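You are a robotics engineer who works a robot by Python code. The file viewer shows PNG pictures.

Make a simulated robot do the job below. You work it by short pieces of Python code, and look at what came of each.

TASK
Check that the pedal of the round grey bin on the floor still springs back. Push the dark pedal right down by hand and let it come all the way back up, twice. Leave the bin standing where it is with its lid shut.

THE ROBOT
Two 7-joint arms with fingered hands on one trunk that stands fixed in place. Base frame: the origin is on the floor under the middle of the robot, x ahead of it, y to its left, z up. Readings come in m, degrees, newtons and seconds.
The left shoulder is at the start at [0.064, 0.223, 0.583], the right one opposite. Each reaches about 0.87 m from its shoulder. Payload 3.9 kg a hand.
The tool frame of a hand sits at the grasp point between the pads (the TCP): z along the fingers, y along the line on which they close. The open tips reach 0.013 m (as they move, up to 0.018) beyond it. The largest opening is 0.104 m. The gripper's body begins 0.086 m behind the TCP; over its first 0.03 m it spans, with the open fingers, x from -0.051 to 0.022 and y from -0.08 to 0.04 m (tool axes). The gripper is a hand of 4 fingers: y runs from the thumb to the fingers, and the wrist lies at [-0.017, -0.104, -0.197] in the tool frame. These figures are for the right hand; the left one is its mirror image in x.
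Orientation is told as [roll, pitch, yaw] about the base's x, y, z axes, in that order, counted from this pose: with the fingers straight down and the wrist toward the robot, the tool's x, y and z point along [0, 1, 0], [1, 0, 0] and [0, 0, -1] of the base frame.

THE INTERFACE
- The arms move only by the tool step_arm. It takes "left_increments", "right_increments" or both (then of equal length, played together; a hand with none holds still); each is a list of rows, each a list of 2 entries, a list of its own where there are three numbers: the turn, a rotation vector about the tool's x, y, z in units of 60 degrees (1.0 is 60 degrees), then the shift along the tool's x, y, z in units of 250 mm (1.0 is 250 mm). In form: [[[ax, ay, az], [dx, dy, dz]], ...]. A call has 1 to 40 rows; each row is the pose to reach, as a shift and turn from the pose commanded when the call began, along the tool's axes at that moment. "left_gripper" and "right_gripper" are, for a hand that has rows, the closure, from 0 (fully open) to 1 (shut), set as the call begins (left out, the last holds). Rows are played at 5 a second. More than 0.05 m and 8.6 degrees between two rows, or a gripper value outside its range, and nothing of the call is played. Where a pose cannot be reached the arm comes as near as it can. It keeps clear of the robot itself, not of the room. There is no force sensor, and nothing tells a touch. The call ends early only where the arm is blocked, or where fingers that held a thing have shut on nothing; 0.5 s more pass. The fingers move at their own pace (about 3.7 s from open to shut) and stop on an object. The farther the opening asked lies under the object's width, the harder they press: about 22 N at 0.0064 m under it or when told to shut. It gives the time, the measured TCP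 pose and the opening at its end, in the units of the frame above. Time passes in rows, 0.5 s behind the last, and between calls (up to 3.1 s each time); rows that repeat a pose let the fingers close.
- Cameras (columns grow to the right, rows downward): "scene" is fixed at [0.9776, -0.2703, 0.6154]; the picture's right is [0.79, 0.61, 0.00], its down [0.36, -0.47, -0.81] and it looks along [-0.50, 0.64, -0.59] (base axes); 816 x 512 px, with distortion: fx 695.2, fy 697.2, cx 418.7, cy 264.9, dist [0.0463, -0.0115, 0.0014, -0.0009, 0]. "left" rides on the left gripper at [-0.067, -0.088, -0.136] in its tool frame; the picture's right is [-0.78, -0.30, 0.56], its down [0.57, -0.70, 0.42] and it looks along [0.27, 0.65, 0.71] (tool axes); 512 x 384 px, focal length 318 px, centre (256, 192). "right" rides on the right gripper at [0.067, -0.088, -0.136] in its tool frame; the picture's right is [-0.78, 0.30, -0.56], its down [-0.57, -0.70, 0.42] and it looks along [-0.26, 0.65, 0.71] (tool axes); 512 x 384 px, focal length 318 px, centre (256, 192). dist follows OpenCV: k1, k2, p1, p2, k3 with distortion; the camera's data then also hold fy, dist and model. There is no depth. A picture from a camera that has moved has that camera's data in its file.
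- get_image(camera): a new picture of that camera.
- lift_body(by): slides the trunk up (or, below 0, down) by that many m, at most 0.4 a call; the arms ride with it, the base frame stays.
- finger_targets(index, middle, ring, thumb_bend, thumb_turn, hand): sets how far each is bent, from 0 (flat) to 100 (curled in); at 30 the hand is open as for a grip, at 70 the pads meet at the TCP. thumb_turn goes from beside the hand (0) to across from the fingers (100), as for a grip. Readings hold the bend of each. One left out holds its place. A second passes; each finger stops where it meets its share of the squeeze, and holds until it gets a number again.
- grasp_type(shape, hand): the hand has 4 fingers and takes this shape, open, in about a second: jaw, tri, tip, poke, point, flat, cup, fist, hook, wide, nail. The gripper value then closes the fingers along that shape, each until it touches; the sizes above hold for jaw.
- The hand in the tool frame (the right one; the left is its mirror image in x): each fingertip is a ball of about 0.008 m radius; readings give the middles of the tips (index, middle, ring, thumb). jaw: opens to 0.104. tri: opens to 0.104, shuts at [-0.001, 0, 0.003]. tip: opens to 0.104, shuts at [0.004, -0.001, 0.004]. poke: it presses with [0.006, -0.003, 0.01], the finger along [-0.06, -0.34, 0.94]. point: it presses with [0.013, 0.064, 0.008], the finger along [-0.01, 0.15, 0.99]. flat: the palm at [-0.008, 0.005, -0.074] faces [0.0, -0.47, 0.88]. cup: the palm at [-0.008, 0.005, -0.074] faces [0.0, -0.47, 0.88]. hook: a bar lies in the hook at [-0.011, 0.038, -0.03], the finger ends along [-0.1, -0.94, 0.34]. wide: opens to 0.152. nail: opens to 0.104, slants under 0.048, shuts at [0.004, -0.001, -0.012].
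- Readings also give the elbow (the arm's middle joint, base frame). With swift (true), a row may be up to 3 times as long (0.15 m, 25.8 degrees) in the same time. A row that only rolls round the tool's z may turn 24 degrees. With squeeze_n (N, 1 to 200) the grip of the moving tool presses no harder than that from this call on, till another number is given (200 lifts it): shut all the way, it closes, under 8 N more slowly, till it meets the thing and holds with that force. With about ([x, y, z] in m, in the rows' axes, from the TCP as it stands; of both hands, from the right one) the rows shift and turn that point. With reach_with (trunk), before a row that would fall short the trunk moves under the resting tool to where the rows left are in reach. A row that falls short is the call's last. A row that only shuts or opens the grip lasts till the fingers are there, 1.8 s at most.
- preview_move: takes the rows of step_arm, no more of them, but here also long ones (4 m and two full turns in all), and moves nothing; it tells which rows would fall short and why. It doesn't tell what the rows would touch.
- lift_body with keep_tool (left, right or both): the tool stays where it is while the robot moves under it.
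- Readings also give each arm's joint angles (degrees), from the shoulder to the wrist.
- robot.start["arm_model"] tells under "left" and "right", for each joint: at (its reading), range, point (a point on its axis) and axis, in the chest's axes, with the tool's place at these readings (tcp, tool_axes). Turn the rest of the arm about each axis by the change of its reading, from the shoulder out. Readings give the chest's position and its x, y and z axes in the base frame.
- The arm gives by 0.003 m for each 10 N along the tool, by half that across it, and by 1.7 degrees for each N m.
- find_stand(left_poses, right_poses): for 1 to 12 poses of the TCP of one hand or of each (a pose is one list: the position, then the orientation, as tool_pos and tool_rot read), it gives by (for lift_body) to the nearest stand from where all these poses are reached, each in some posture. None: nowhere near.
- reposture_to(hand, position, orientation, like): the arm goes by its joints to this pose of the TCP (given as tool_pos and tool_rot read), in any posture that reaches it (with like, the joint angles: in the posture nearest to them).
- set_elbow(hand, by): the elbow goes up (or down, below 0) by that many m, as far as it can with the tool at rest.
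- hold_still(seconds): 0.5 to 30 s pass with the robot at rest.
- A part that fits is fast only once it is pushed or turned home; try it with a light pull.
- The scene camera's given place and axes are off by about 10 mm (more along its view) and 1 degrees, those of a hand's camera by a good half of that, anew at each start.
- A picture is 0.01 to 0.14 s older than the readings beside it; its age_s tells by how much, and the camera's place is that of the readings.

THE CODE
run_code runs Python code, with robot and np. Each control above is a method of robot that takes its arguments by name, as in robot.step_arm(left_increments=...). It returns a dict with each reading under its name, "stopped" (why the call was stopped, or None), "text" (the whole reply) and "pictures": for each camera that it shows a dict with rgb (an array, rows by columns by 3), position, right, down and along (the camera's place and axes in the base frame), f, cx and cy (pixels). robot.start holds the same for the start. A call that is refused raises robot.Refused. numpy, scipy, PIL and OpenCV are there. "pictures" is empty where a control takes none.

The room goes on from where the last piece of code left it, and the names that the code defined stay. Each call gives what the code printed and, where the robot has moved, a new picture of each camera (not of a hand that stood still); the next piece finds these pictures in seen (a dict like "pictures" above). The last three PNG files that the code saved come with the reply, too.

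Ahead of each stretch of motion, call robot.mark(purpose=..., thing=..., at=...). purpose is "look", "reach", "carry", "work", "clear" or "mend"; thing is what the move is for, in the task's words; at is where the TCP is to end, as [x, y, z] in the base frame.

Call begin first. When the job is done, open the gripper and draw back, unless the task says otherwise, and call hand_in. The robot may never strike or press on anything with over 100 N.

Request:
begin()

```text
The code runs in /workdir/runs/start0.
time: 0.0
left_tool_pos: [0.4434, 0.3635, 0.2272]
left_tool_rot: [0.0, 0.0, 0.0]
left_width: 0.1035
left_shape: jaw
left_bend: [30.0, 30.0, 30.0, 30.0, 98.0]
left_fingertips: [[-0.0122, 0.0597, 0.0025], [0.0107, 0.0595, 0.0043], [0.0353, 0.059, 0.0007], [0.0002, -0.06, 0.0012]]
left_joint angles: [-17.7, 24.5, 5.8, 128.9, 23.5, -73.8, 6.6]
left_elbow: [0.0057, 0.3463, 0.3267]
right_tool_pos: [0.602, -0.07, 0.2997]
right_tool_rot: [-0.1, 0.0, 0.0]
right_width: 0.1037
right_shape: jaw
right_bend: [30.0, 30.0, 30.0, 30.0, 98.0]
right_fingertips: [[0.0124, 0.0595, 0.0032], [-0.0115, 0.0601, 0.0042], [-0.0353, 0.0588, -0.0005], [-0.0003, -0.0606, 0.0019]]
right_joint angles: [48.7, 42.6, -43.0, 96.7, -144.0, 78.2, -129.3]
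right_elbow: [0.3033, -0.3711, 0.4648]
trunk travel left (down, up): [-0.034, 0.906]
chest position: [-0.0009, -0.0004, 0.5817]
chest axes: [[1.0, 0.0004, -0.0001], [-0.0004, 1.0, -0.0001], [0.0001, 0.0001, 1.0]]
at 0 s; pictures: scene, right, left
```

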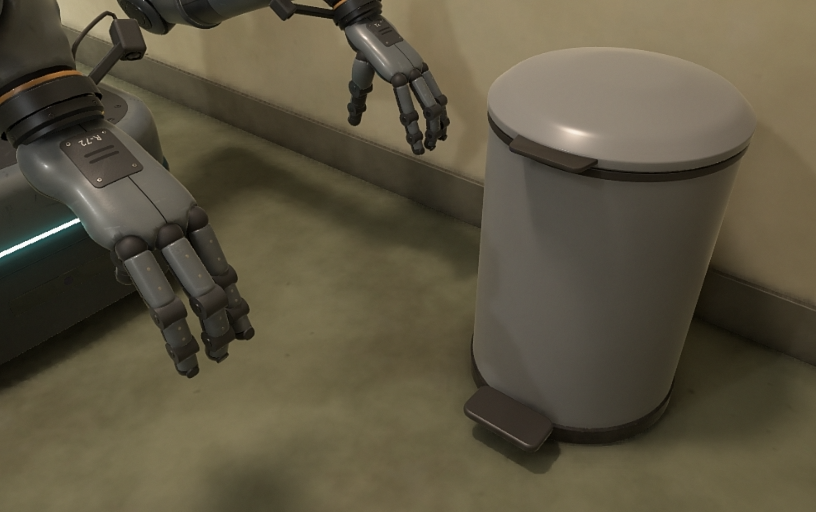

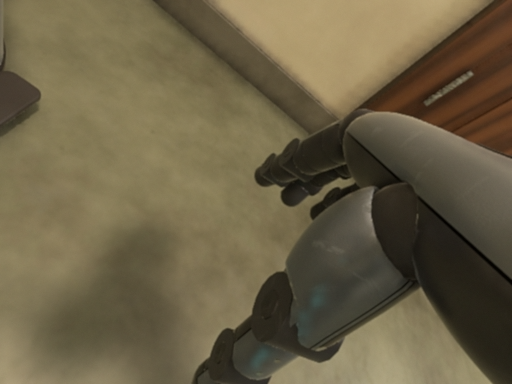

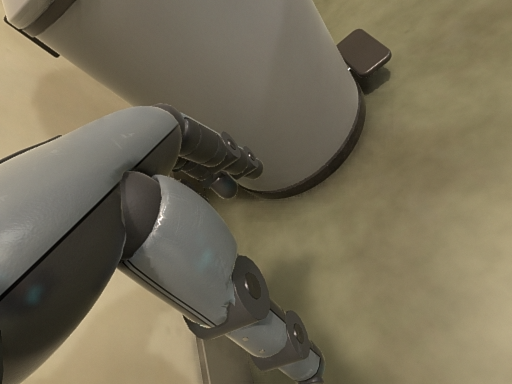

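```python
from PIL import Image
import cv2
P=robot.start['pictures']
for k,p in P.items():
    print(k,{a:b for a,b in p.items() if a!='rgb'})
def crop(p,box,s,name):
    im=Image.fromarray(np.asarray(p['rgb']).astype(np.uint8)).crop(box)
    im=im.resize((im.width*s,im.height*s),Image.BICUBIC)
    a=np.asarray(im).astype(float)
    a=255*(a/255)**0.7
    Image.fromarray(a.astype(np.uint8)).save(name)
crop(P['scene'],(440,360,600,490),6,'a.png')
crop(P['left'],(310,10,410,110),8,'b.png')
crop(P['right'],(0,50,80,150),8,'c.png')
print(robot.start['arm_model'])
print(robot.start.keys())
```

```text
scene {'position': array([ 0.9776, -0.2703,  0.6154]), 'right': array([0.7888, 0.6146, 0.    ]), 'down': array([ 0.3641, -0.4673, -0.8056]), 'along': array([-0.4952,  0.6355, -0.5924]), 'f': 695.2, 'cx': 418.7, 'cy': 264.9, 'fy': 697.2, 'dist': array([ 0.0463, -0.0115,  0.0014, -0.0009,  0.    ]), 'model': 'radial', 'age_s': 0.044}
right {'position': array([ 0.5141, -0.0026,  0.4359]), 'right': array([ 0.295 , -0.7767,  0.5565]), 'down': array([-0.7021, -0.5712, -0.4251]), 'along': array([ 0.648 , -0.2654, -0.7139]), 'f': 317.7, 'cx': 256.0, 'cy': 192.0, 'age_s': 0.05}
left {'position': array([0.3552, 0.2968, 0.3635]), 'right': array([-0.2951, -0.7763, -0.5571]), 'down': array([-0.7017,  0.5717, -0.4251]), 'along': array([ 0.6485,  0.2655, -0.7134]), 'f': 317.7, 'cx': 256.0, 'cy': 192.0, 'age_s': 0.05}
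{'left': {'at': [-17.72, 24.49, 5.82, 128.92, 23.53, -73.78, 6.58], 'range': [[-66.0, 170.0], [-23.0, 147.0], [-147.0, 147.0], [2.0, 144.0], [-164.0, 164.0], [-115.0, 115.0], [-172.0, 172.0]], 'point': [[0.0699, 0.1535, 0.0001], [0.0637, 0.2227, 0.001], [0.0375, 0.2575, -0.074], [0.0048, 0.344, -0.2565], [0.117, 0.3447, -0.2429], [0.3382, 0.3803, -0.1574], [0.3713, 0.3803, -0.2013]], 'axis': [[0.0, -0.9553, -0.2956], [0.9526, 0.0899, -0.2906], [0.3017, -0.4007, 0.8651], [0.0581, -0.898, -0.4362], [-0.9299, 0.1102, -0.3508], [-0.0917, -0.9934, -0.0691], [-0.6017, 0.0, 0.7987]], 'slides': [False, False, False, False, False, False, False], 'tcp': [0.4426, 0.3635, -0.3539], 'tool_axes': [[0.0002, 1.0, 0.0001], [1.0, -0.0002, -0.0001], [-0.0001, 0.0001, -1.0]]}, 'right': {'at': [48.68, 42.59, -42.98, 96.74, -143.98, 78.18, -129.28], 'range': [[-66.0, 170.0], [-23.0, 147.0], [-147.0, 147.0], [2.0, 144.0], [-164.0, 164.0], [-115.0, 115.0], [-172.0, 172.0]], 'point': [[0.0699, -0.1536, 0.0001], [0.0853, -0.221, 0.0067], [0.1442, -0.2719, -0.0317], [0.3025, -0.3698, -0.1166], [0.3924, -0.3021, -0.1064], [0.4976, -0.0875, -0.0865], [0.5307, -0.0875, -0.1304]], 'axis': [[0.0, -0.9554, 0.2955], [-0.6602, -0.2219, -0.7176], [0.6785, -0.5861, -0.443], [0.2144, -0.4188, 0.8824], [0.6182, 0.7577, 0.2094], [-0.6182, 0.6331, -0.4659], [0.6019, 0.0001, -0.7986]], 'slides': [False, False, False, False, False, False, False], 'tcp': [0.6021, -0.0707, -0.283], 'tool_axes': [[-0.0001, 1.0, 0.0], [1.0, 0.0001, 0.0001], [0.0001, 0.0, -1.0]]}}
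dict_keys(['stopped', 'text', 'time', 'left_tool_pos', 'left_tool_rot', 'left_width', 'left_shape', 'left_bend', 'left_fingertips', 'left_joint angles', 'left_elbow', 'right_tool_pos', 'right_tool_rot', 'right_width', 'right_shape', 'right_bend', 'right_fingertips', 'right_joint angles', 'right_elbow', 'trunk travel left (down, up)', 'chest position', 'chest axes', 'pictures', 'arm_model'])
at 0 s; pictures: a.png, b.png, c.png
```

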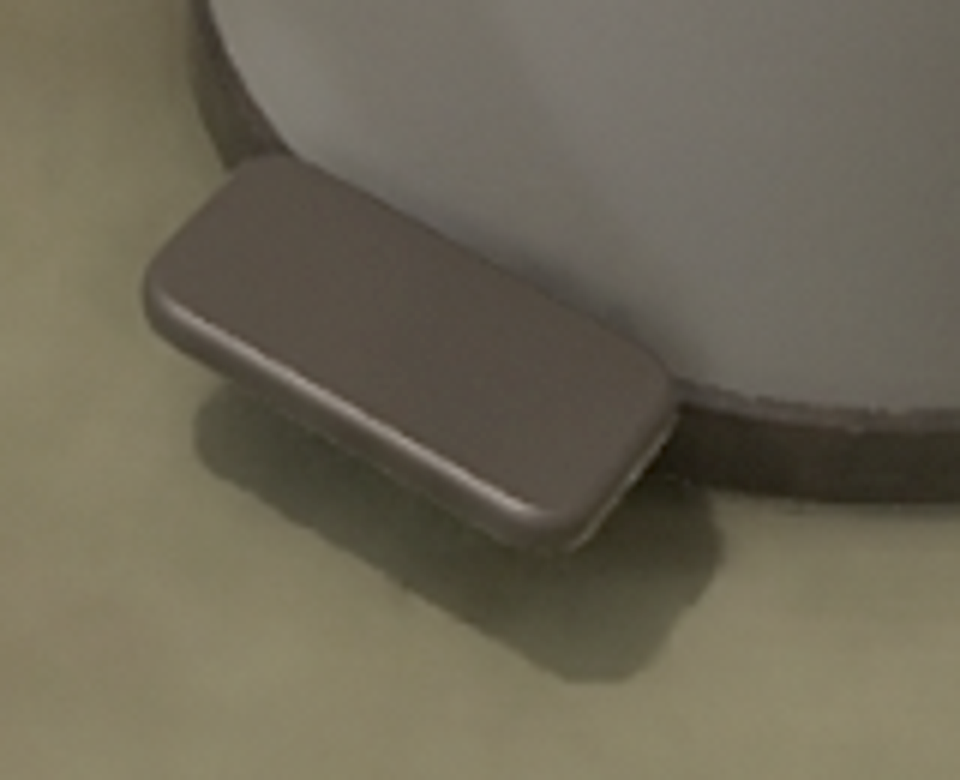

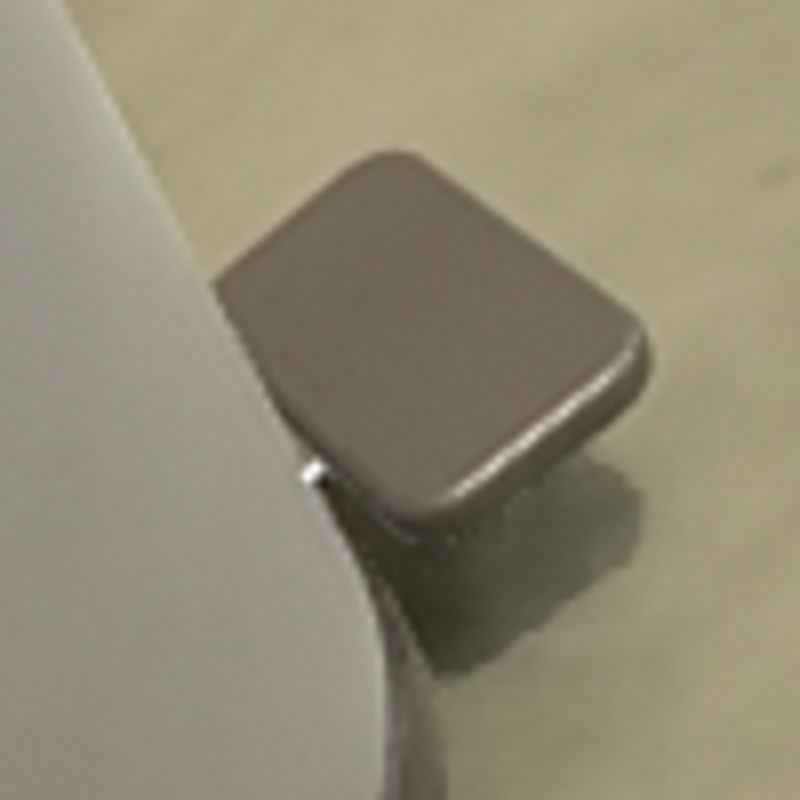

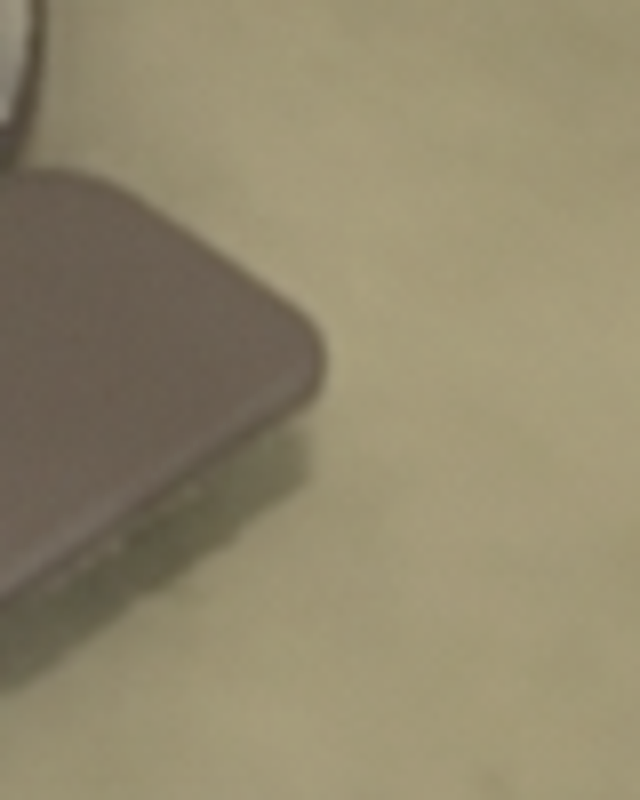

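```python
def ray(p,u,v):
    if 'dist' in p:
        K=np.array([[p['f'],0,p['cx']],[0,p['fy'],p['cy']],[0,0,1]])
        x,y=cv2.undistortPoints(np.array([[[u,v]]],float),K,np.array(p['dist']))[0,0]
    else:
        x,y=(u-p['cx'])/p['f'],(v-p['cy'])/p['f']
    d=np.array(p['along'])+x*np.array(p['right'])+y*np.array(p['down'])
    return np.array(p['position']),d/np.linalg.norm(d)
def proj(p,X):
    X=np.atleast_2d(X)-np.array(p['position'])
    c=np.stack([X@p['right'],X@p['down'],X@p['along']],1)
    K=np.array([[p['f'],0,p['cx']],[0,p.get('fy',p['f']),p['cy']],[0,0,1]])
    return cv2.projectPoints(c,np.zeros(3),np.zeros(3),K,np.array(p.get('dist',np.zeros(5))))[0][:,0]
def tri(rs):
    A=np.zeros((3,3));b=np.zeros(3)
    for o,d in rs:
        M=np.eye(3)-np.outer(d,d);A+=M;b+=M@o
    X=np.linalg.solve(A,b)
    return X.round(4),[round(float(np.linalg.norm(np.cross(X-o,d))),4) for o,d in rs]
def onz(p,u,v,z):
    o,d=ray(p,u,v);return (o+d*(z-o[2])/d[2]).round(4)
S,L,R=P['scene'],P['left'],P['right']
print('A',tri([ray(S,484.2,383.3),ray(L,361.9,75.6)]))
print('B',tri([ray(S,461.7,408.3),ray(L,393.1,52.5)]))
print('C',tri([ray(S,532.5,449.2),ray(L,359.4,26.3),ray(R,43.1,93.8)]))
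print('C',tri([ray(S,532.5,449.2),ray(L,359.4,26.3)]))
print('C',tri([ray(L,359.4,26.3),ray(R,43.1,93.8)]))
print('D',tri([ray(S,555.8,421.7),ray(R,8.8,69.4)]))
for u,v in [(560,441),(590,444),(620,440),(650,428),(668,408),(473,375)]: print('S base',onz(S,u,v,0))
for u,v in [(365,110),(360,140),(335,172),(300,193),(270,198)]: print('L base',onz(L,u,v,0))
# fingertips check
from scipy.spatial.transform import Rotation as Rot
R0=np.array([[0,1,0],[1,0,0],[0,0,-1]],float).T
def Rof(rpy): return Rot.from_euler('xyz',rpy,degrees=True).as_matrix()@R0
im=np.asarray(S['rgb']).astype(np.uint8).copy()
im=cv2.resize(im,None,fx=2,fy=2,interpolation=cv2.INTER_CUBIC)
for h in ['left','right']:
    T=np.array(robot.start[h+'_tool_pos'])+np.array(robot.start[h+'_fingertips'])@Rof(robot.start[h+'_tool_rot']).T
    for q in proj(S,T):
        print(h,q); cv2.circle(im,(int(q[0]*2+.5),int(q[1]*2+.5)),3,(255,0,0),-1)
Image.fromarray(im).save('a.png')
crop(L,(0,0,512,384),2,'b.png')
```

```text
A (array([0.6978, 0.2098, 0.047 ]), [0.0011, 0.0011])
B (array([0.6982, 0.164 , 0.046 ]), [0.0002, 0.0002])
C (array([0.7845, 0.1663, 0.0484]), [0.0039, 0.0028, 0.0058])
C (array([0.7864, 0.1627, 0.0474]), [0.0002, 0.0002])
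C (array([0.7768, 0.1672, 0.0568]), [0.002, 0.002])
D (array([0.7864, 0.2161, 0.0444]), [0.0037, 0.0037])
S base [0.7885 0.2272 0.    ]
S base [0.8164 0.244  0.    ]
S base [0.8399 0.2696 0.    ]
S base [0.8591 0.3063 0.    ]
S base [0.8635 0.3475 0.    ]
S base [0.6557 0.2514 0.    ]
L base [ 0.6883  0.2289 -0.    ]
L base [0.6486 0.2606 0.    ]
L base [0.628  0.3129 0.    ]
L base [0.6331 0.3701 0.    ]
L base [ 0.6584  0.4148 -0.    ]
left [424.94094813 144.64560952]
left [435.86762343 139.37472726]
left [447.10568436 129.8706123 ]
left [359.32037586 115.18474324]
right [246.42882835 326.76431936]
right [219.32938199 347.15129991]
right [186.87524035 361.16842553]
right [126.73835972 269.80622911]
at 0 s; pictures: a.png, b.png
```

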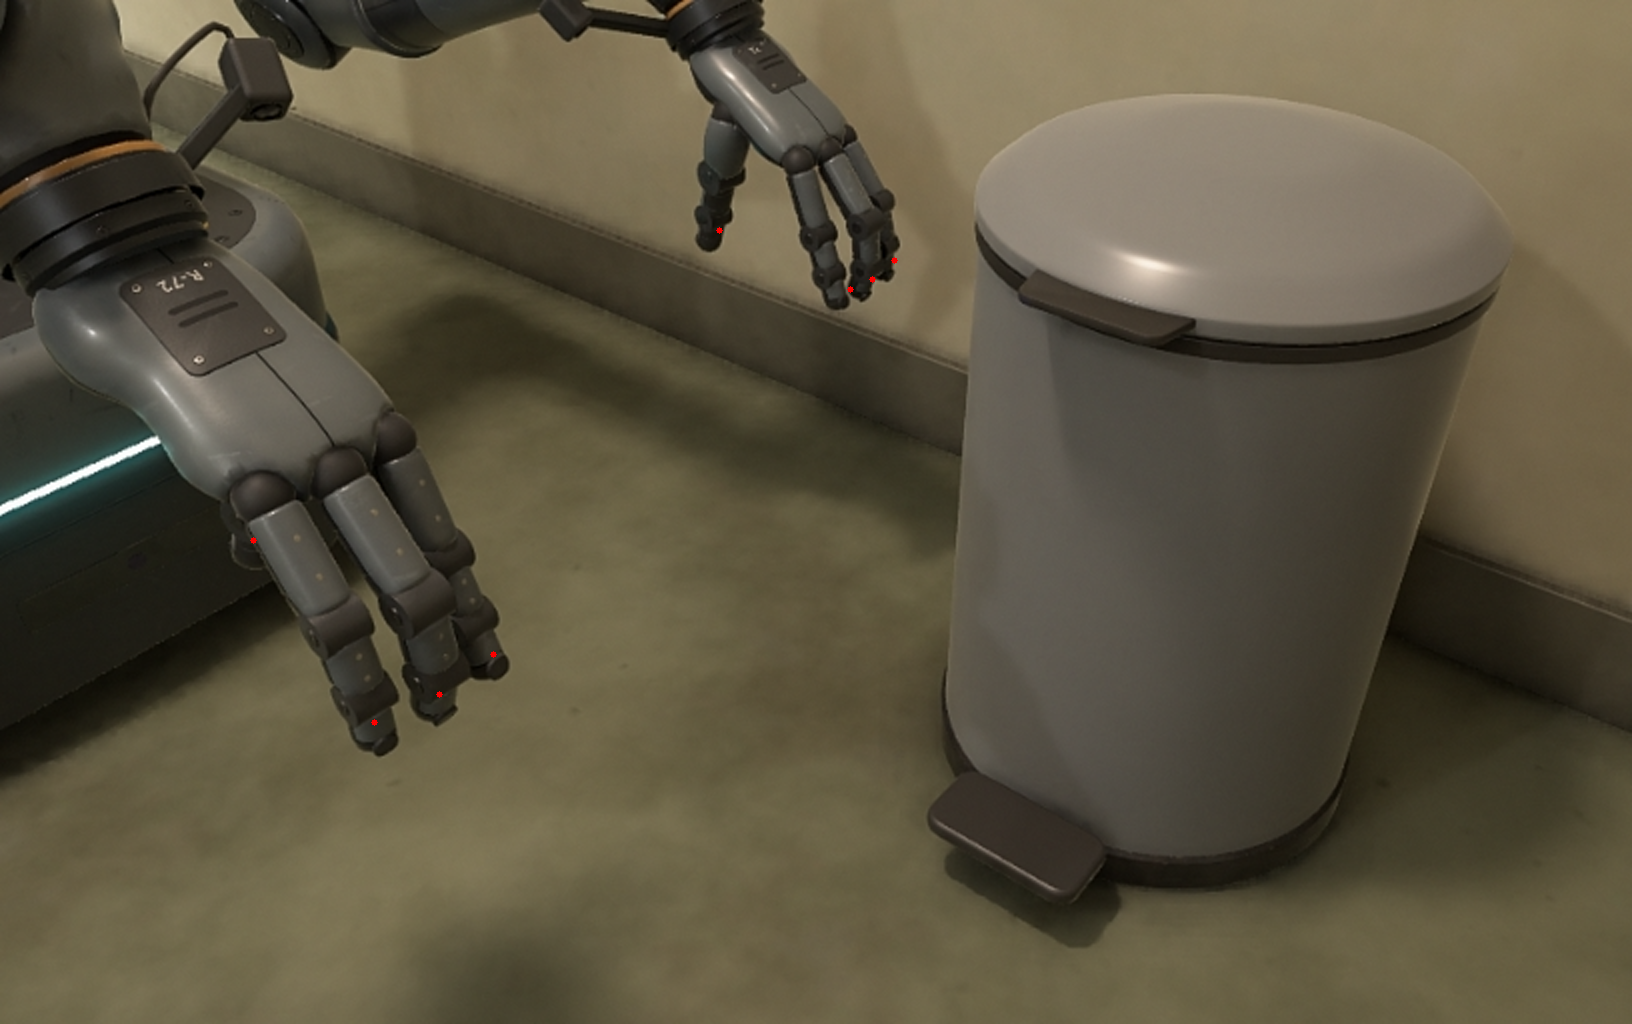

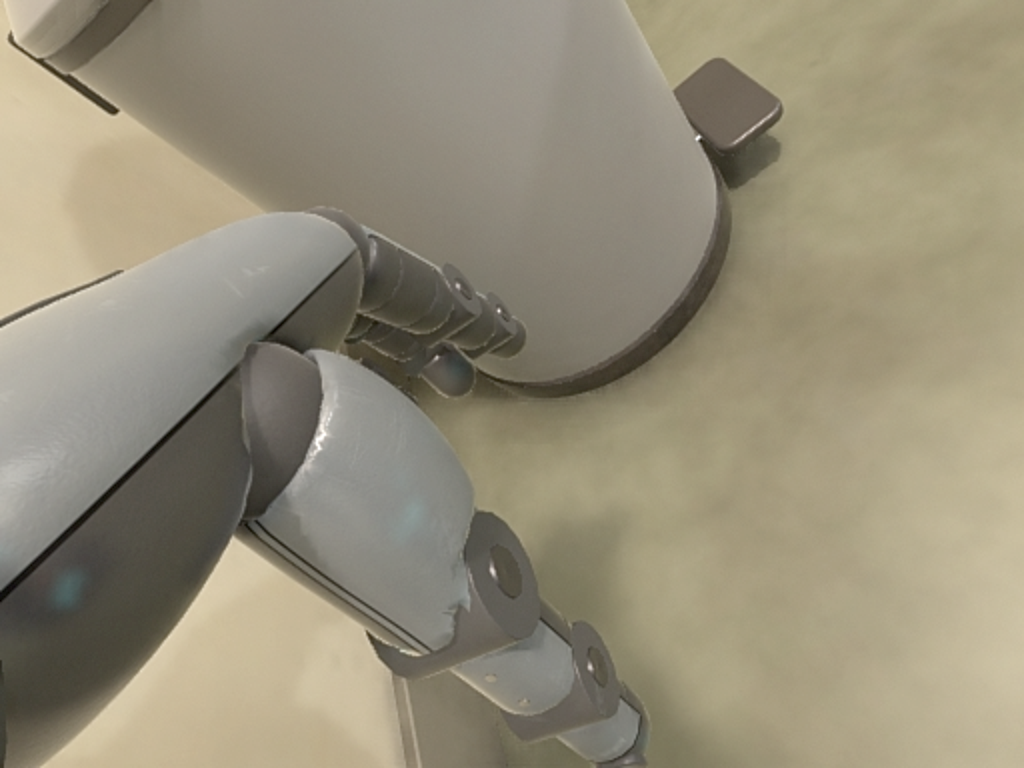

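```python
def onplane(p,u,v,ax,val):
    o,d=ray(p,u,v);return (o+d*(val-o[ax])/d[ax])
tp=np.array(robot.start['right_tool_pos'])
for n,(u,v),x in [('idx knuckle',(395,435),.012),('idx pip',(450,555),.012),('idx dip',(478,612),.012),('idx tip',(492,660),.012),('mid kn',(340,472),-.011),('mid pip',(415,600),-.011),('mid dip',(438,680),-.011),('ring kn',(260,497),-.035),('ring pip',(338,622),-.035),('ring dip',(365,697),-.035),('ring tip',(375,735),-.035)]:
    X=onplane(S,u/2,v/2-5,1,tp[1]+x); print(n,((X-tp)@R0).round(3))
tips={'point':np.array([-0.013,0.064,0.008]),'poke':np.array([-0.006,-0.003,0.01])}
for sh,t in tips.items():
  for roll in (0,10):
    for pitch in ((0,10,-10) if sh=='point' else (-10,-20,-30)):
        out=[]
        for yaw in (0,15,30,45):
            Rm=Rof([roll,pitch,yaw])
            poses=[list(np.array([0.73,0.182,z])-Rm@t)+[roll,pitch,yaw] for z in (0.07,0.01)]
            r=robot.find_stand(left_poses=poses)
            out.append(r.get('by'))
        print(sh,roll,pitch,out)
print(r)
```

```text
idx knuckle [ 0.012  0.031 -0.078]
idx pip [ 0.012  0.048 -0.038]
idx dip [ 0.012  0.057 -0.019]
idx tip [0.012 0.06  0.001]
mid kn [-0.011  0.034 -0.078]
mid pip [-0.011  0.059 -0.04 ]
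mid dip [-0.011  0.062 -0.007]
ring kn [-0.035  0.029 -0.079]
ring pip [-0.035  0.055 -0.044]
ring dip [-0.035  0.059 -0.016]
ring tip [-0.035  0.059  0.001]
point 0 0 [None, None, None, None]
point 0 10 [None, None, None, None]
point 0 -10 [None, None, None, None]
point 10 0 [None, None, None, None]
point 10 10 [None, None, None, None]
point 10 -10 [None, None, None, None]
poke 0 -10 [None, None, None, None]
poke 0 -20 [None, None, None, None]
poke 0 -30 [None, None, None, None]
poke 10 -10 [None, None, None, None]
poke 10 -20 [None, None, None, None]
poke 10 -30 [None, None, None, None]
{'stopped': None, 'text': 'by: None', 'by': None, 'pictures': {}}
at 0 s; pictures: scene
```

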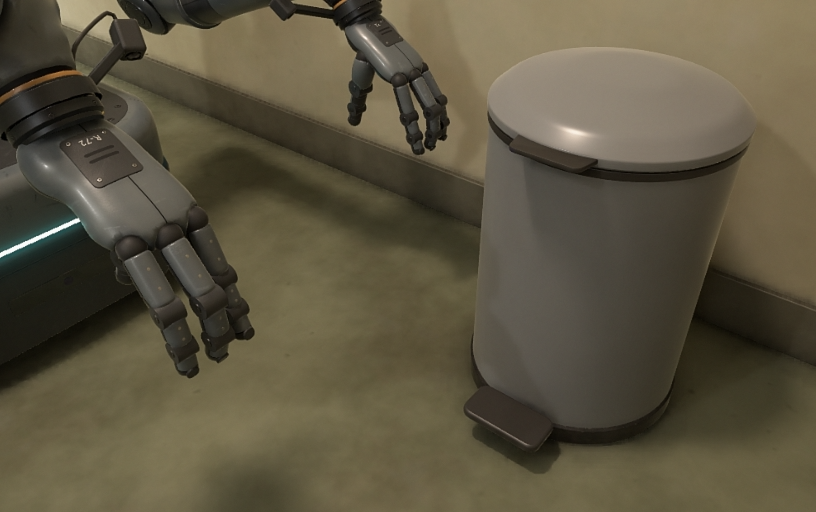

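```python
st=robot.start
def rows_to(p0,Rm0,poses):
    rows=[]
    for p,Rm in poses:
        rv=Rot.from_matrix(Rm0.T@Rm).as_rotvec(degrees=True)/60
        rows.append([rv.tolist(),((np.array(p)-p0)@Rm0/0.25).tolist()])
    return rows
p0=np.array(st['left_tool_pos']);Rm0=Rof(st['left_tool_rot'])
t=tips['point']
for rpy in ([0,0,0],[0,0,20],[0,-10,10]):
    Rm=Rof(rpy)
    poses=[(np.array([0.725,0.182,z])-Rm@t,Rm) for z in (0.15,0.1,0.07,0.05,0.03,0.01)]
    print(rpy,robot.preview_move(left_increments=rows_to(p0,Rm0,poses))['text'])
def fk(q,hand='left',chest=None,full=False):
    m=st['arm_model'][hand]
    if chest is None: chest=np.array(st['chest position'])
    Rr=np.eye(3);tt=np.zeros(3);pts=[]
    for i in range(7):
        a=np.array(m['axis'][i]);p=np.array(m['point'][i])
        pts.append(Rr@p+tt+chest)
        Ri=Rot.from_rotvec(a/np.linalg.norm(a)*np.radians(q[i]-m['at'][i])).as_matrix()
        tt=tt+Rr@(p-Ri@p);Rr=Rr@Ri
    pos=Rr@np.array(m['tcp'])+tt+chest;Rt=Rr@np.array(m['tool_axes']).T
    return (pos,Rt,np.array(pts)) if full else (pos,Rt)
from scipy.optimize import least_squares
def ik(p,Rm,q0,hand='left',chest=None):
    rg=np.array(st['arm_model'][hand]['range'])
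    def f(q):
        a,b=fk(q,hand,chest)
        return np.r_[(a-p)*1000,Rot.from_matrix(b@Rm.T).as_rotvec()*300,(q-q0)*0.003]
    r=least_squares(f,np.clip(q0,rg[:,0]+1,rg[:,1]-1),bounds=(rg[:,0],rg[:,1]))
    return r.x,np.linalg.norm(r.fun[:6])
q0=np.array(st['left_joint angles'])
for rpy in ([0,0,0],[0,0,20],[0,-10,10]):
    Rm=Rof(rpy)
    for dz in (0,-0.034):
        q,e=ik(np.array([0.725,0.182,0.01])-Rm@t,Rm,q0,chest=np.array(st['chest position'])+[0,0,dz])
        print(rpy,dz,q.round(1),round(e,2))
```

```text
[0, 0, 0] every row is in reach
left fingertips at the last pose, as now bent (base frame): [[0.719, 0.183, 0.015], [0.72, 0.206, 0.014], [0.72, 0.23, 0.018], [0.6, 0.195, 0.017]]
[0, 0, 20] every row is in reach
left fingertips at the last pose, as now bent (base frame): [[0.719, 0.181, 0.015], [0.712, 0.203, 0.014], [0.704, 0.226, 0.018], [0.603, 0.152, 0.017]]
[0, -10, 10] every row is in reach
left fingertips at the last pose, as now bent (base frame): [[0.718, 0.182, 0.014], [0.715, 0.205, 0.014], [0.711, 0.228, 0.018], [0.6, 0.173, -0.004]]
[0, 0, 0] 0 [ 27.    4.7 -13.7  46.9  -2.  -36.   23.3] 0.0
[0, 0, 0] -0.034 [ 24.2   5.9 -13.7  57.3  -0.9 -43.4  21.8] 0.0
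[0, 0, 20] 0 [ 29.7   3.  -22.7  41.  -19.  -42.8  62.4] 0.0
[0, 0, 20] -0.034 [ 26.5   3.1 -19.8  52.  -18.1 -49.7  56.2] 0.0
[0, -10, 10] 0 [ 22.7   1.8 -15.   42.1 -36.8 -26.   61.3] 0.0
[0, -10, 10] -0.034 [ 19.2   0.6 -12.4  54.  -29.9 -32.7  48.9] 0.0
at 0 s; pictures: scene
```

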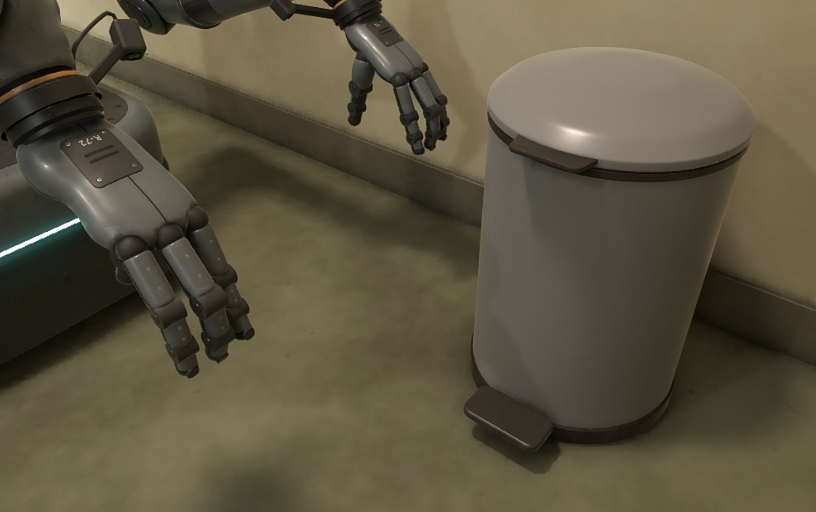

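```python
BC=np.array([0.745,0.333]);BR=0.118
import itertools
body=np.array(list(itertools.product(np.linspace(-0.028,0.051,4),np.linspace(-0.052,0.045,4),np.linspace(-0.129,-0.01,4))))
def clear(p,Rm):
    W=p+body@Rm.T
    w=p+Rm@np.array([0.017,-0.104,-0.197])
    return min((np.linalg.norm(W[:,:2]-BC,axis=1)-BR).min(),np.linalg.norm(w[:2]-BC)-BR-0.055),W[:,2].min()
for rpy in ([0,0,30],[5,0,30],[10,0,25],[10,5,25],[10,5,30],[5,5,35],[10,10,25],[15,5,15],[15,10,15],[0,5,40]):
    Rm=Rof(rpy);p=np.array([0.73,0.181,0.005])-Rm@t
    o=[]
    for dz in (0,-0.03):
        q,e=ik(p,Rm,q0,chest=np.array(st['chest position'])+[0,0,dz]);o+=[q[3].round(0),round(e,1)]
    poses=[(np.array([0.73,0.181,z])-Rm@t,Rm) for z in (0.1,0.07,0.05,0.03,0.015,0.005)]
    print(rpy,np.round(clear(p,Rm),3),o,robot.preview_move(left_increments=rows_to(p0,Rm0,poses))['text'].split('left fingertips')[0])
```

```text
[0, 0, 30] [0.006 0.023] [np.float64(29.0), np.float64(0.0), np.float64(41.0), np.float64(0.0)] every row is in reach

[5, 0, 30] [0.006 0.022] [np.float64(21.0), np.float64(0.0), np.float64(36.0), np.float64(0.0)] every row is in reach

[10, 0, 25] [0.002 0.02 ] [np.float64(19.0), np.float64(0.0), np.float64(35.0), np.float64(0.0)] every row is in reach

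[10, 5, 25] [0.    0.022] [np.float64(18.0), np.float64(0.0), np.float64(33.0), np.float64(0.0)] every row is in reach

[10, 5, 30] [0.005 0.022] [np.float64(21.0), np.float64(0.7), np.float64(27.0), np.float64(0.0)] left hand would fall short: row 6 (row 6: the arm is stretched; short by 0.007 m and 0.0 degrees; another posture of the arm reaches the last pose; with reach_with the robot looks for a place from which the rows are in reach)

[5, 5, 35] [0.006 0.023] [np.float64(19.0), np.float64(0.0), np.float64(30.0), np.float64(0.0)] every row is in reach

[10, 10, 25] [-0.003  0.023] [np.float64(21.0), np.float64(0.1), np.float64(29.0), np.float64(0.0)] every row is in reach

[15, 5, 15] [-0.007  0.02 ] [np.float64(21.0), np.float64(0.0), np.float64(37.0), np.float64(0.0)] every row is in reach

[15, 10, 15] [-0.009  0.022] [np.float64(19.0), np.float64(0.0), np.float64(32.0), np.float64(0.0)] every row is in reach

[0, 5, 40] [0.006 0.025] [np.float64(18.0), np.float64(0.0), np.float64(32.0), np.float64(0.0)] every row is in reach
at 0 s; pictures: scene
```

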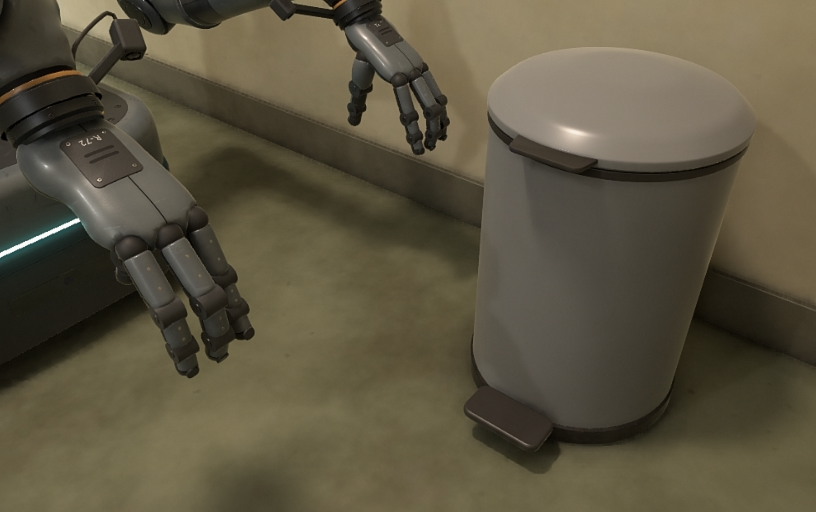

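```python
RPY=np.array([0,0,35.]);RW=Rof(RPY)
a=p0+Rm0@t; c=np.array([0.722,0.179,0.078]); b1=np.array([0.53,0.22,0.20]); b2=np.array([0.64,0.16,0.13])
N=15;poses=[]
for i in range(1,N+1):
    u=i/N;s=0.5*(u*u*(3-2*u))+0.5*(1-(1-u)**1.4)
    X=(1-s)**3*a+3*(1-s)**2*s*b1+3*(1-s)*s*s*b2+s**3*c
    Rm=Rof(RPY*s);poses.append((X-Rm@t,Rm))
cl=[clear(*x)[0] for x in poses]
print(np.round(cl,3),np.linalg.norm(np.diff([p0]+[x[0] for x in poses],axis=0),axis=1).round(3))
rows=rows_to(p0,Rm0,poses)
pv=robot.preview_move(left_increments=rows+rows_to(p0,Rm0,[(np.array([0.722,0.179,z])-RW@t,RW) for z in (0.04,0.02,0.0)]))['text'];print(pv)
def show(r):
    print({k:r[k] for k in r if k.startswith('left') or k in('stopped','time','chest position')})
if min(cl)>0.012 and pv.startswith('every'):
    robot.mark(purpose='reach',thing='dark pedal of the round grey bin',at=poses[-1][0].tolist())
    r=robot.grasp_type(shape='point',hand='left');show(r)
    r=robot.step_arm(left_increments=rows);show(r)
    cmd=poses[-1][0].copy()
```

```text
[0.134 0.129 0.122 0.113 0.104 0.093 0.082 0.071 0.06  0.05  0.04  0.032
 0.025 0.02  0.017] [0.023 0.026 0.029 0.03  0.031 0.032 0.031 0.031 0.029 0.027 0.024 0.02
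 0.016 0.011 0.005]
every row is in reach
left fingertips at the last pose, as now bent (base frame): [[0.716, 0.177, 0.005], [0.704, 0.196, 0.004], [0.69, 0.216, 0.008], [0.612, 0.118, 0.007]]
{'stopped': None, 'time': 1.6, 'left_tool_pos': [0.4434, 0.3636, 0.2271], 'left_tool_rot': [0.0, 0.0, 0.0], 'left_width': 0.0001, 'left_shape': 'point', 'left_bend': [28.0, 98.0, 97.0, 94.0, 84.0], 'left_fingertips': [[-0.0111, 0.0616, 0.0017], [0.0113, -0.0067, -0.0543], [0.0294, -0.0104, -0.0564], [-0.0201, 0.0326, -0.027]], 'left_joint angles': [-17.8, 24.5, 5.8, 128.9, 23.5, -73.8, 6.6], 'left_elbow': [0.0057, 0.3463, 0.3267], 'chest position': [-0.0009, -0.0004, 0.5817]}
{'stopped': None, 'time': 5.5, 'left_tool_pos': [0.6614, 0.1535, 0.0849], 'left_tool_rot': [0.0, -0.2, 35.1], 'left_width': 0.0001, 'left_shape': 'point', 'left_bend': [29.0, 100.0, 100.0, 100.0, 87.0], 'left_fingertips': [[-0.0123, 0.059, 0.0038], [0.0109, -0.0064, -0.0565], [0.0298, -0.0085, -0.0627], [-0.018, 0.0296, -0.0262]], 'left_joint angles': [33.1, 12.6, -42.6, 57.4, -5.6, -66.9, 83.5], 'left_elbow': [0.2571, 0.2483, 0.3541], "left joints allow a turn about the tool's z of": [110.0, -40.0], 'chest position': [-0.0009, -0.0004, 0.5816]}
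at 5 s; pictures: scene, left
```

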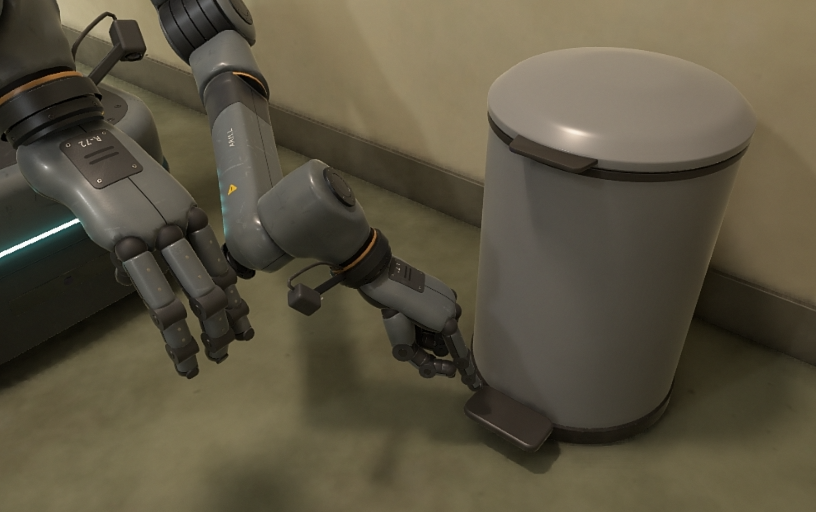

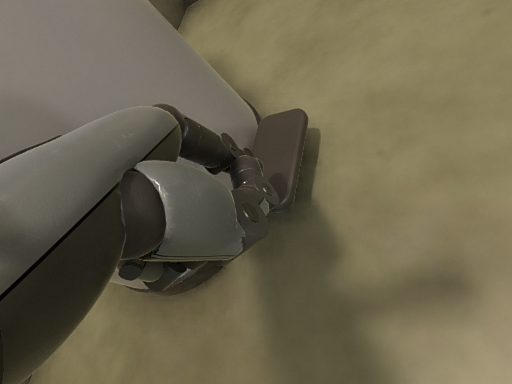

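```python
L2=seen['left'];S2=seen['scene']
crop(L2,(220,90,340,230),7,'a.png')
crop(S2,(400,310,580,470),6,'b.png')
def tipc(r): return np.array(r['left_tool_pos'])+Rof(r['left_tool_rot'])@np.array(r['left_fingertips'][0])
print(tipc(r),(proj(S2,tipc(r))-[400,310])*6,(proj(L2,tipc(r))-[220,90])*7)
cs=np.array([[0.698,0.21,0.047],[0.698,0.164,0.047],[0.786,0.164,0.047],[0.786,0.212,0.047]])
print((proj(L2,cs)-[220,90])*7)
```

```text
[0.71675396 0.17736949 0.08130597] [[509.29924524 453.66217527]] [[170.8764077  582.08094456]]
[[ 83.99554153 904.88562235]
 [437.80282186 898.56269285]
 [572.8658748  176.065183  ]
 [235.35705948 254.71712589]]
at 5 s; pictures: a.png, b.png
```

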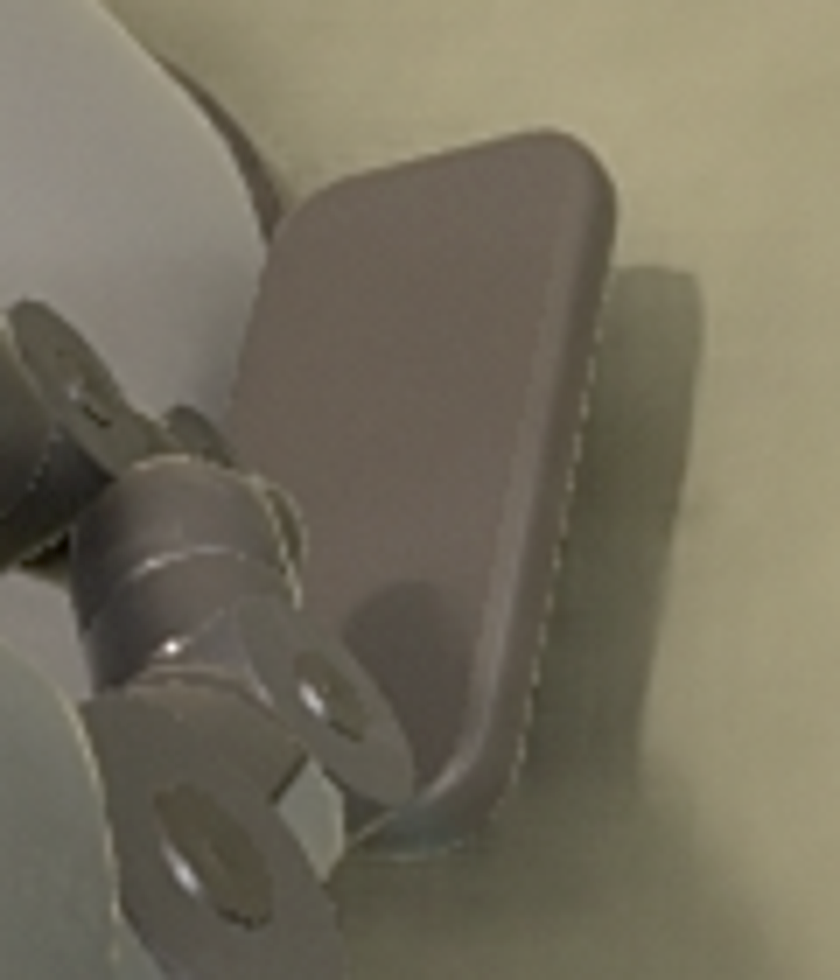

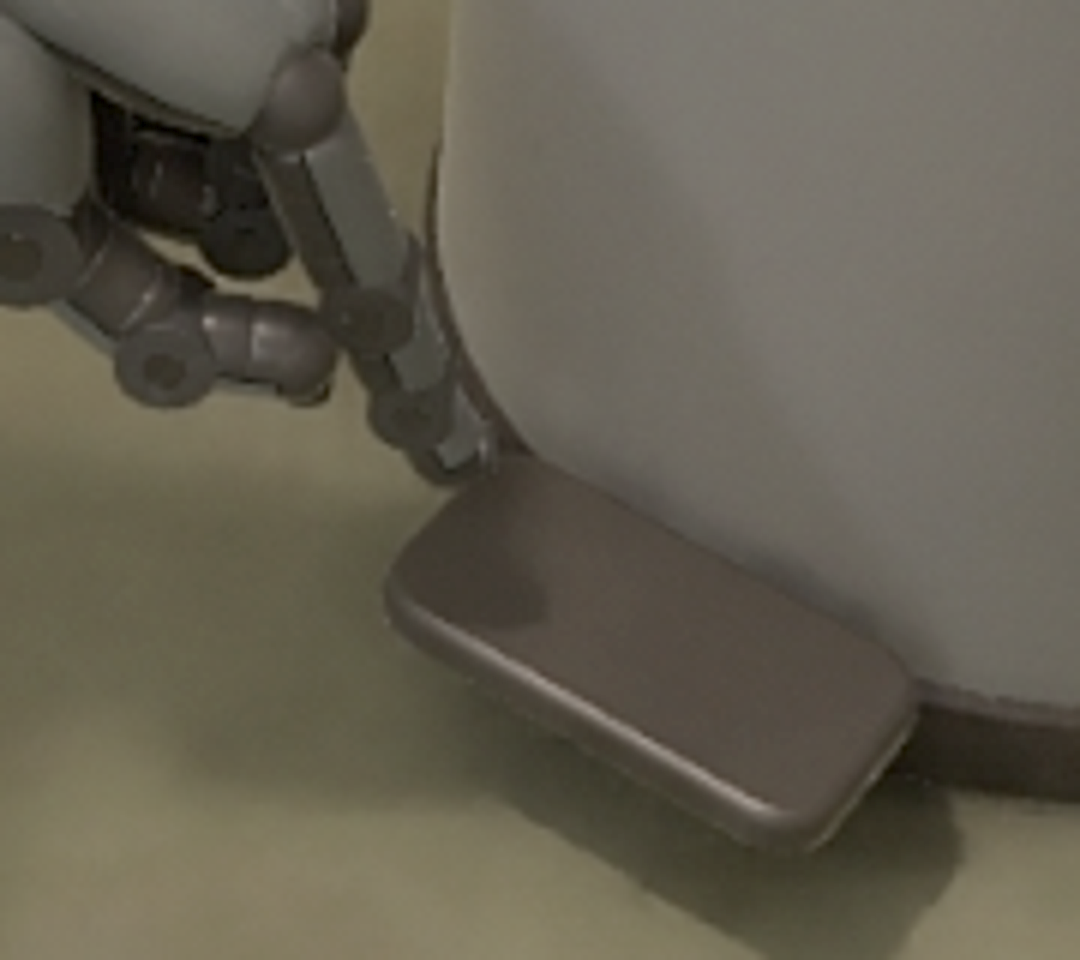

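```python
def adj(p,x):
    q=dict(p);B=np.stack([p['right'],p['down'],p['along']],1)
    B2=B@Rot.from_rotvec(x[3:]).as_matrix()
    q['position']=p['position']+B@x[:3];q['right'],q['down'],q['along']=B2.T
    return q
def tipsw(r,h): return np.array(r[h+'_tool_pos'])+np.array(r[h+'_fingertips'])@Rof(r[h+'_tool_rot']).T
TL,TR,TL2=tipsw(st,'left'),tipsw(st,'right'),tipsw(r,'left')
print(proj(L,TL),proj(R,TR),(proj(L2,TL2)-[220,90])*7)
def corners(x):
    cx,cy,cz,w,d,yaw=x
    Rz=Rot.from_euler('z',yaw).as_matrix()
    return np.array([cx,cy,cz])+np.array([[-w,d,0],[-w,-d,0],[w,-d,0],[w,d,0]])/2@Rz.T
def res(x):
    s,l,l2,rr=adj(S,x[:6]),adj(L,x[6:12]),adj(L2,x[6:12]),adj(R,x[12:18]);C=corners(x[18:24])
    o=[x[:3]/.01,x[3:6]/.017,x[6:9]/.005,x[9:12]/.01,x[12:15]/.005,x[15:18]/.01]
    o.append((proj(s,C)-[[484.2,383.3],[461.7,408.3],[532.5,449.2],[555.8,421.7]]).ravel()/1.5)
    o.append((proj(l,C[:3])-[[361.9,75.6],[393.1,52.5],[359.4,26.3]]).ravel()/1.5)
    o.append((proj(rr,C[2:])-[[43.1,93.8],[8.8,69.4]]).ravel()/2)
    o.append((proj(l2,C[1:])-(np.array([[465,835],[605,108],[285,195]])/7+[220,90])).ravel()/2)
    o.append((proj(s,TL[[0,1,3]])-np.array([[837,296],[859,287],[708,238]])/2).ravel()/1.5)
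    o.append((proj(s,TR[:3])-np.array([[487,660],[434,703],[373,733]])/2).ravel()/2)
    o.append((proj(s,TL2[[0,3]])-(np.array([[455,448],[292,350]])/6+[400,310])).ravel()/1)
    o.append((proj(l,TL[:1])-[[252,169]]).ravel()/2)
    o.append((proj(rr,TR[:1])-[[265,176]]).ravel()/2)
    for cam,pts in ((s,[(560,441),(590,444),(620,440),(650,428)]),(l,[(365,110),(360,140),(335,172),(300,193),(270,198)])):
        for u,v in pts: o.append([(np.linalg.norm(onplane(cam,u,v,2,0)[:2]-x[24:26])-x[26])/0.003])
    return np.concatenate(o)
sol=least_squares(res,np.r_[np.zeros(18),.742,.188,.047,.088,.048,0,.745,.333,.118],x_scale=0.01)
print(sol.x.round(4),sol.cost);print(corners(sol.x[18:24]).round(4))
XS,XL=sol.x[:6],sol.x[6:12]
```

```text
[[242.90960116 171.33627527]
 [218.833384   192.5536798 ]
 [189.22435683 211.12733535]
 [294.71112691 374.15243835]] [[269.05933128 172.59946829]
 [295.26313624 193.2244164 ]
 [324.94744783 211.31498529]
 [217.63006512 377.08719732]] [[ 170.8764077   582.08094456]
 [-425.9541571  1073.88679764]
 [-729.06678871 1240.85995783]
 [ 103.28027841  611.09871258]]
[ 0.0032 -0.0081 -0.0168 -0.007   0.0062 -0.0009 -0.0042  0.0009  0.0013
 -0.0041 -0.0072 -0.0016  0.0013 -0.0022  0.0031 -0.      0.0083  0.0017
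  0.7502  0.1937  0.044   0.0911  0.0467 -0.006   0.7512  0.3425  0.1217] 6.474563046729281
[[0.7048 0.2173 0.044 ]
 [0.7045 0.1706 0.044 ]
 [0.7956 0.17   0.044 ]
 [0.7958 0.2167 0.044 ]]
at 5 s; pictures: none, as the robot has not moved
```

```python
def go(pts,purpose,thing='dark pedal of the round grey bin',mark=True):
    global cmd,r
    rows=rows_to(cmd,RW,[(np.array(p),RW) for p in pts])
    if mark: robot.mark(purpose=purpose,thing=thing,at=list(map(float,pts[-1])))
    r=robot.step_arm(left_increments=rows);cmd=np.array(pts[-1],float)
    show(r);print('cmd',cmd,'give',np.round(np.array(r['left_tool_pos'])-cmd,4),'tip',tipc(r).round(4))
XY=cmd[:2]+[0.010,0.0095]
pts=[[*(cmd[:2]*.5+XY*.5),0.078],[*(cmd[:2]*.1+XY*.9),0.069]]+[[*XY,z] for z in (0.061,0.055,0.050,0.045,0.041,0.037,0.034)]
pv=robot.preview_move(left_increments=rows_to(cmd,RW,[(np.array(p),RW) for p in pts+[[*XY,0.02],[*XY,0.008]]]))['text'];print(pv)
if pv.startswith('every'):
    go(pts,'work')
    crop(robot.get_image(camera='scene')['pictures']['scene'],(400,310,580,470),6,'b.png')
```

```text
every row is in reach
left fingertips at the last pose, as now bent (base frame): [[0.726, 0.186, 0.005], [0.659, 0.167, 0.064], [0.647, 0.182, 0.07], [0.706, 0.165, 0.034]]
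{'stopped': None, 'time': 7.8, 'left_tool_pos': [0.674, 0.1596, 0.0419], 'left_tool_rot': [-0.7, -2.1, 34.9], 'left_width': 0.0001, 'left_shape': 'point', 'left_bend': [25.0, 100.0, 100.0, 100.0, 87.0], 'left_fingertips': [[-0.0136, 0.069, -0.0046], [0.0109, -0.0064, -0.0565], [0.0298, -0.0085, -0.0627], [-0.018, 0.0296, -0.0262]], 'left_joint angles': [37.4, 8.3, -45.8, 39.6, -7.7, -54.7, 89.5], 'left_elbow': [0.2687, 0.2226, 0.3635], "left joints allow a turn about the tool's z of": [60.0, -10.0], 'chest position': [-0.0006, -0.0003, 0.5816]}
cmd [0.67211778 0.16244008 0.034     ] give [ 0.0019 -0.0028  0.0079] tip [0.7382 0.1878 0.0492]
at 8 s; pictures: scene, left, b.png
```

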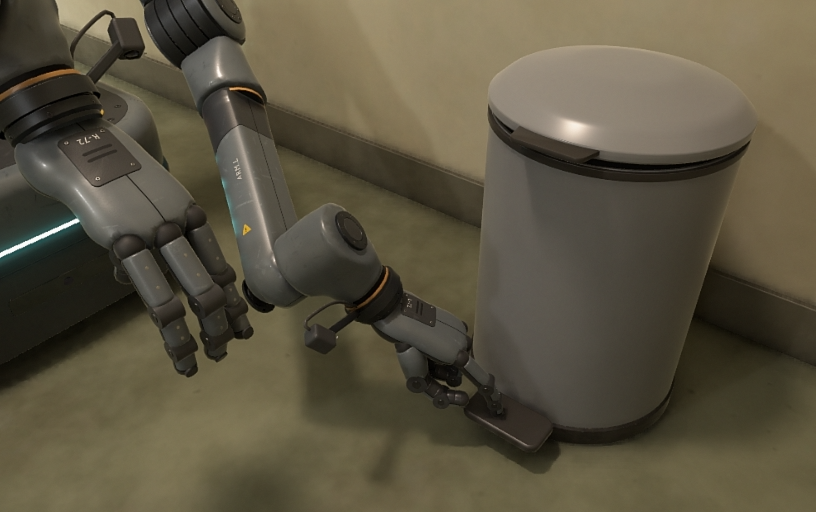

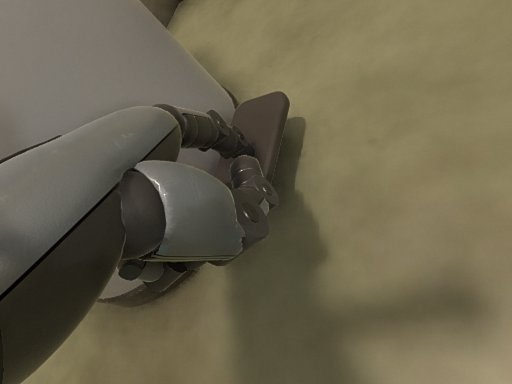

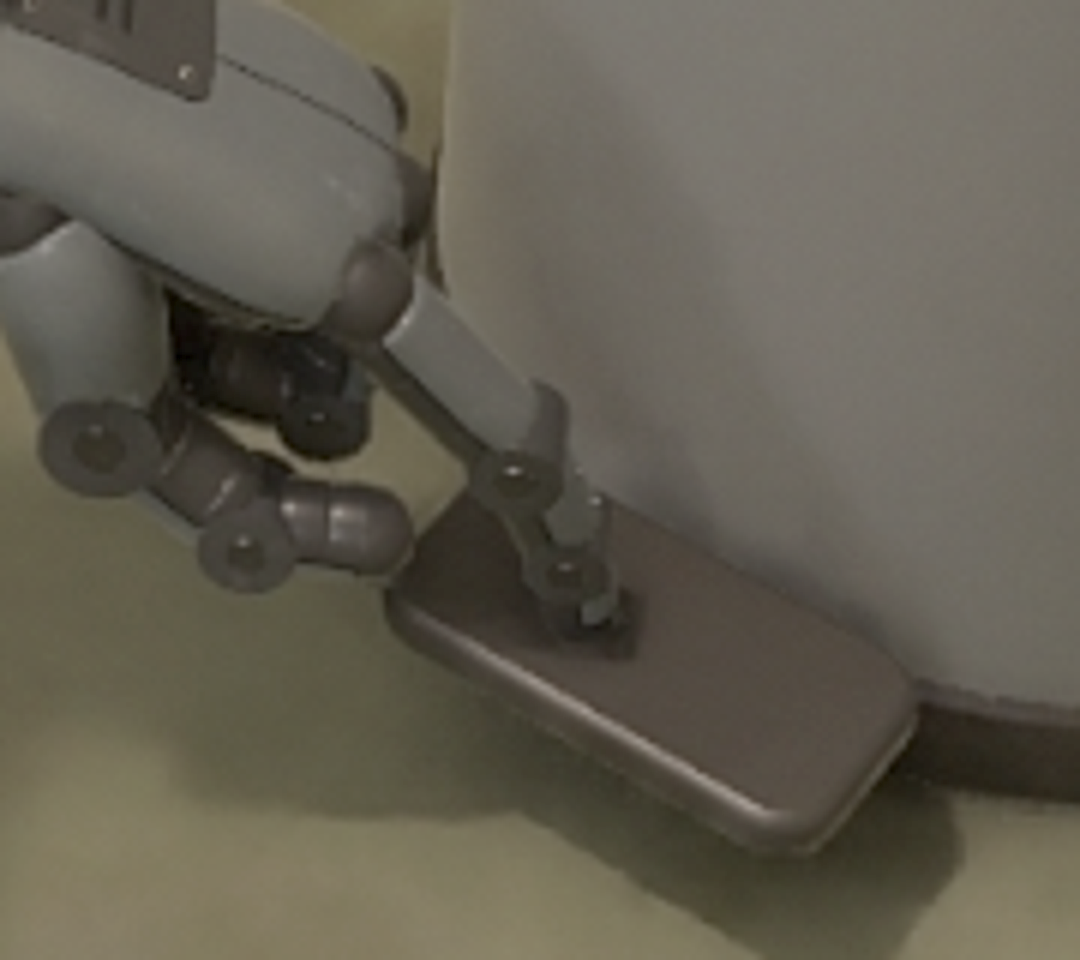

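```python
go([[*XY,z] for z in (0.031,0.028,0.025,0.022)],'work')
crop(robot.get_image(camera='scene')['pictures']['scene'],(400,310,580,470),6,'b.png')
```

```text
{'stopped': None, 'time': 9.2, 'left_tool_pos': [0.6769, 0.1611, 0.0303], 'left_tool_rot': [-0.6, -2.3, 34.9], 'left_width': 0.0001, 'left_shape': 'point', 'left_bend': [26.0, 100.0, 100.0, 100.0, 87.0], 'left_fingertips': [[-0.0129, 0.0649, -0.0006], [0.0109, -0.0064, -0.0565], [0.0298, -0.0085, -0.0627], [-0.018, 0.0296, -0.0262]], 'left_joint angles': [39.1, 6.5, -46.9, 33.7, -7.7, -51.4, 91.1], 'left_elbow': [0.2741, 0.2082, 0.3668], "left joints allow a turn about the tool's z of": [60.0, -10.0], 'chest position': [-0.0004, -0.0003, 0.5815]}
cmd [0.67211778 0.16244008 0.022     ] give [ 0.0048 -0.0013  0.0083] tip [0.7374 0.1876 0.0336]
at 10 s; pictures: scene, left, b.png
```

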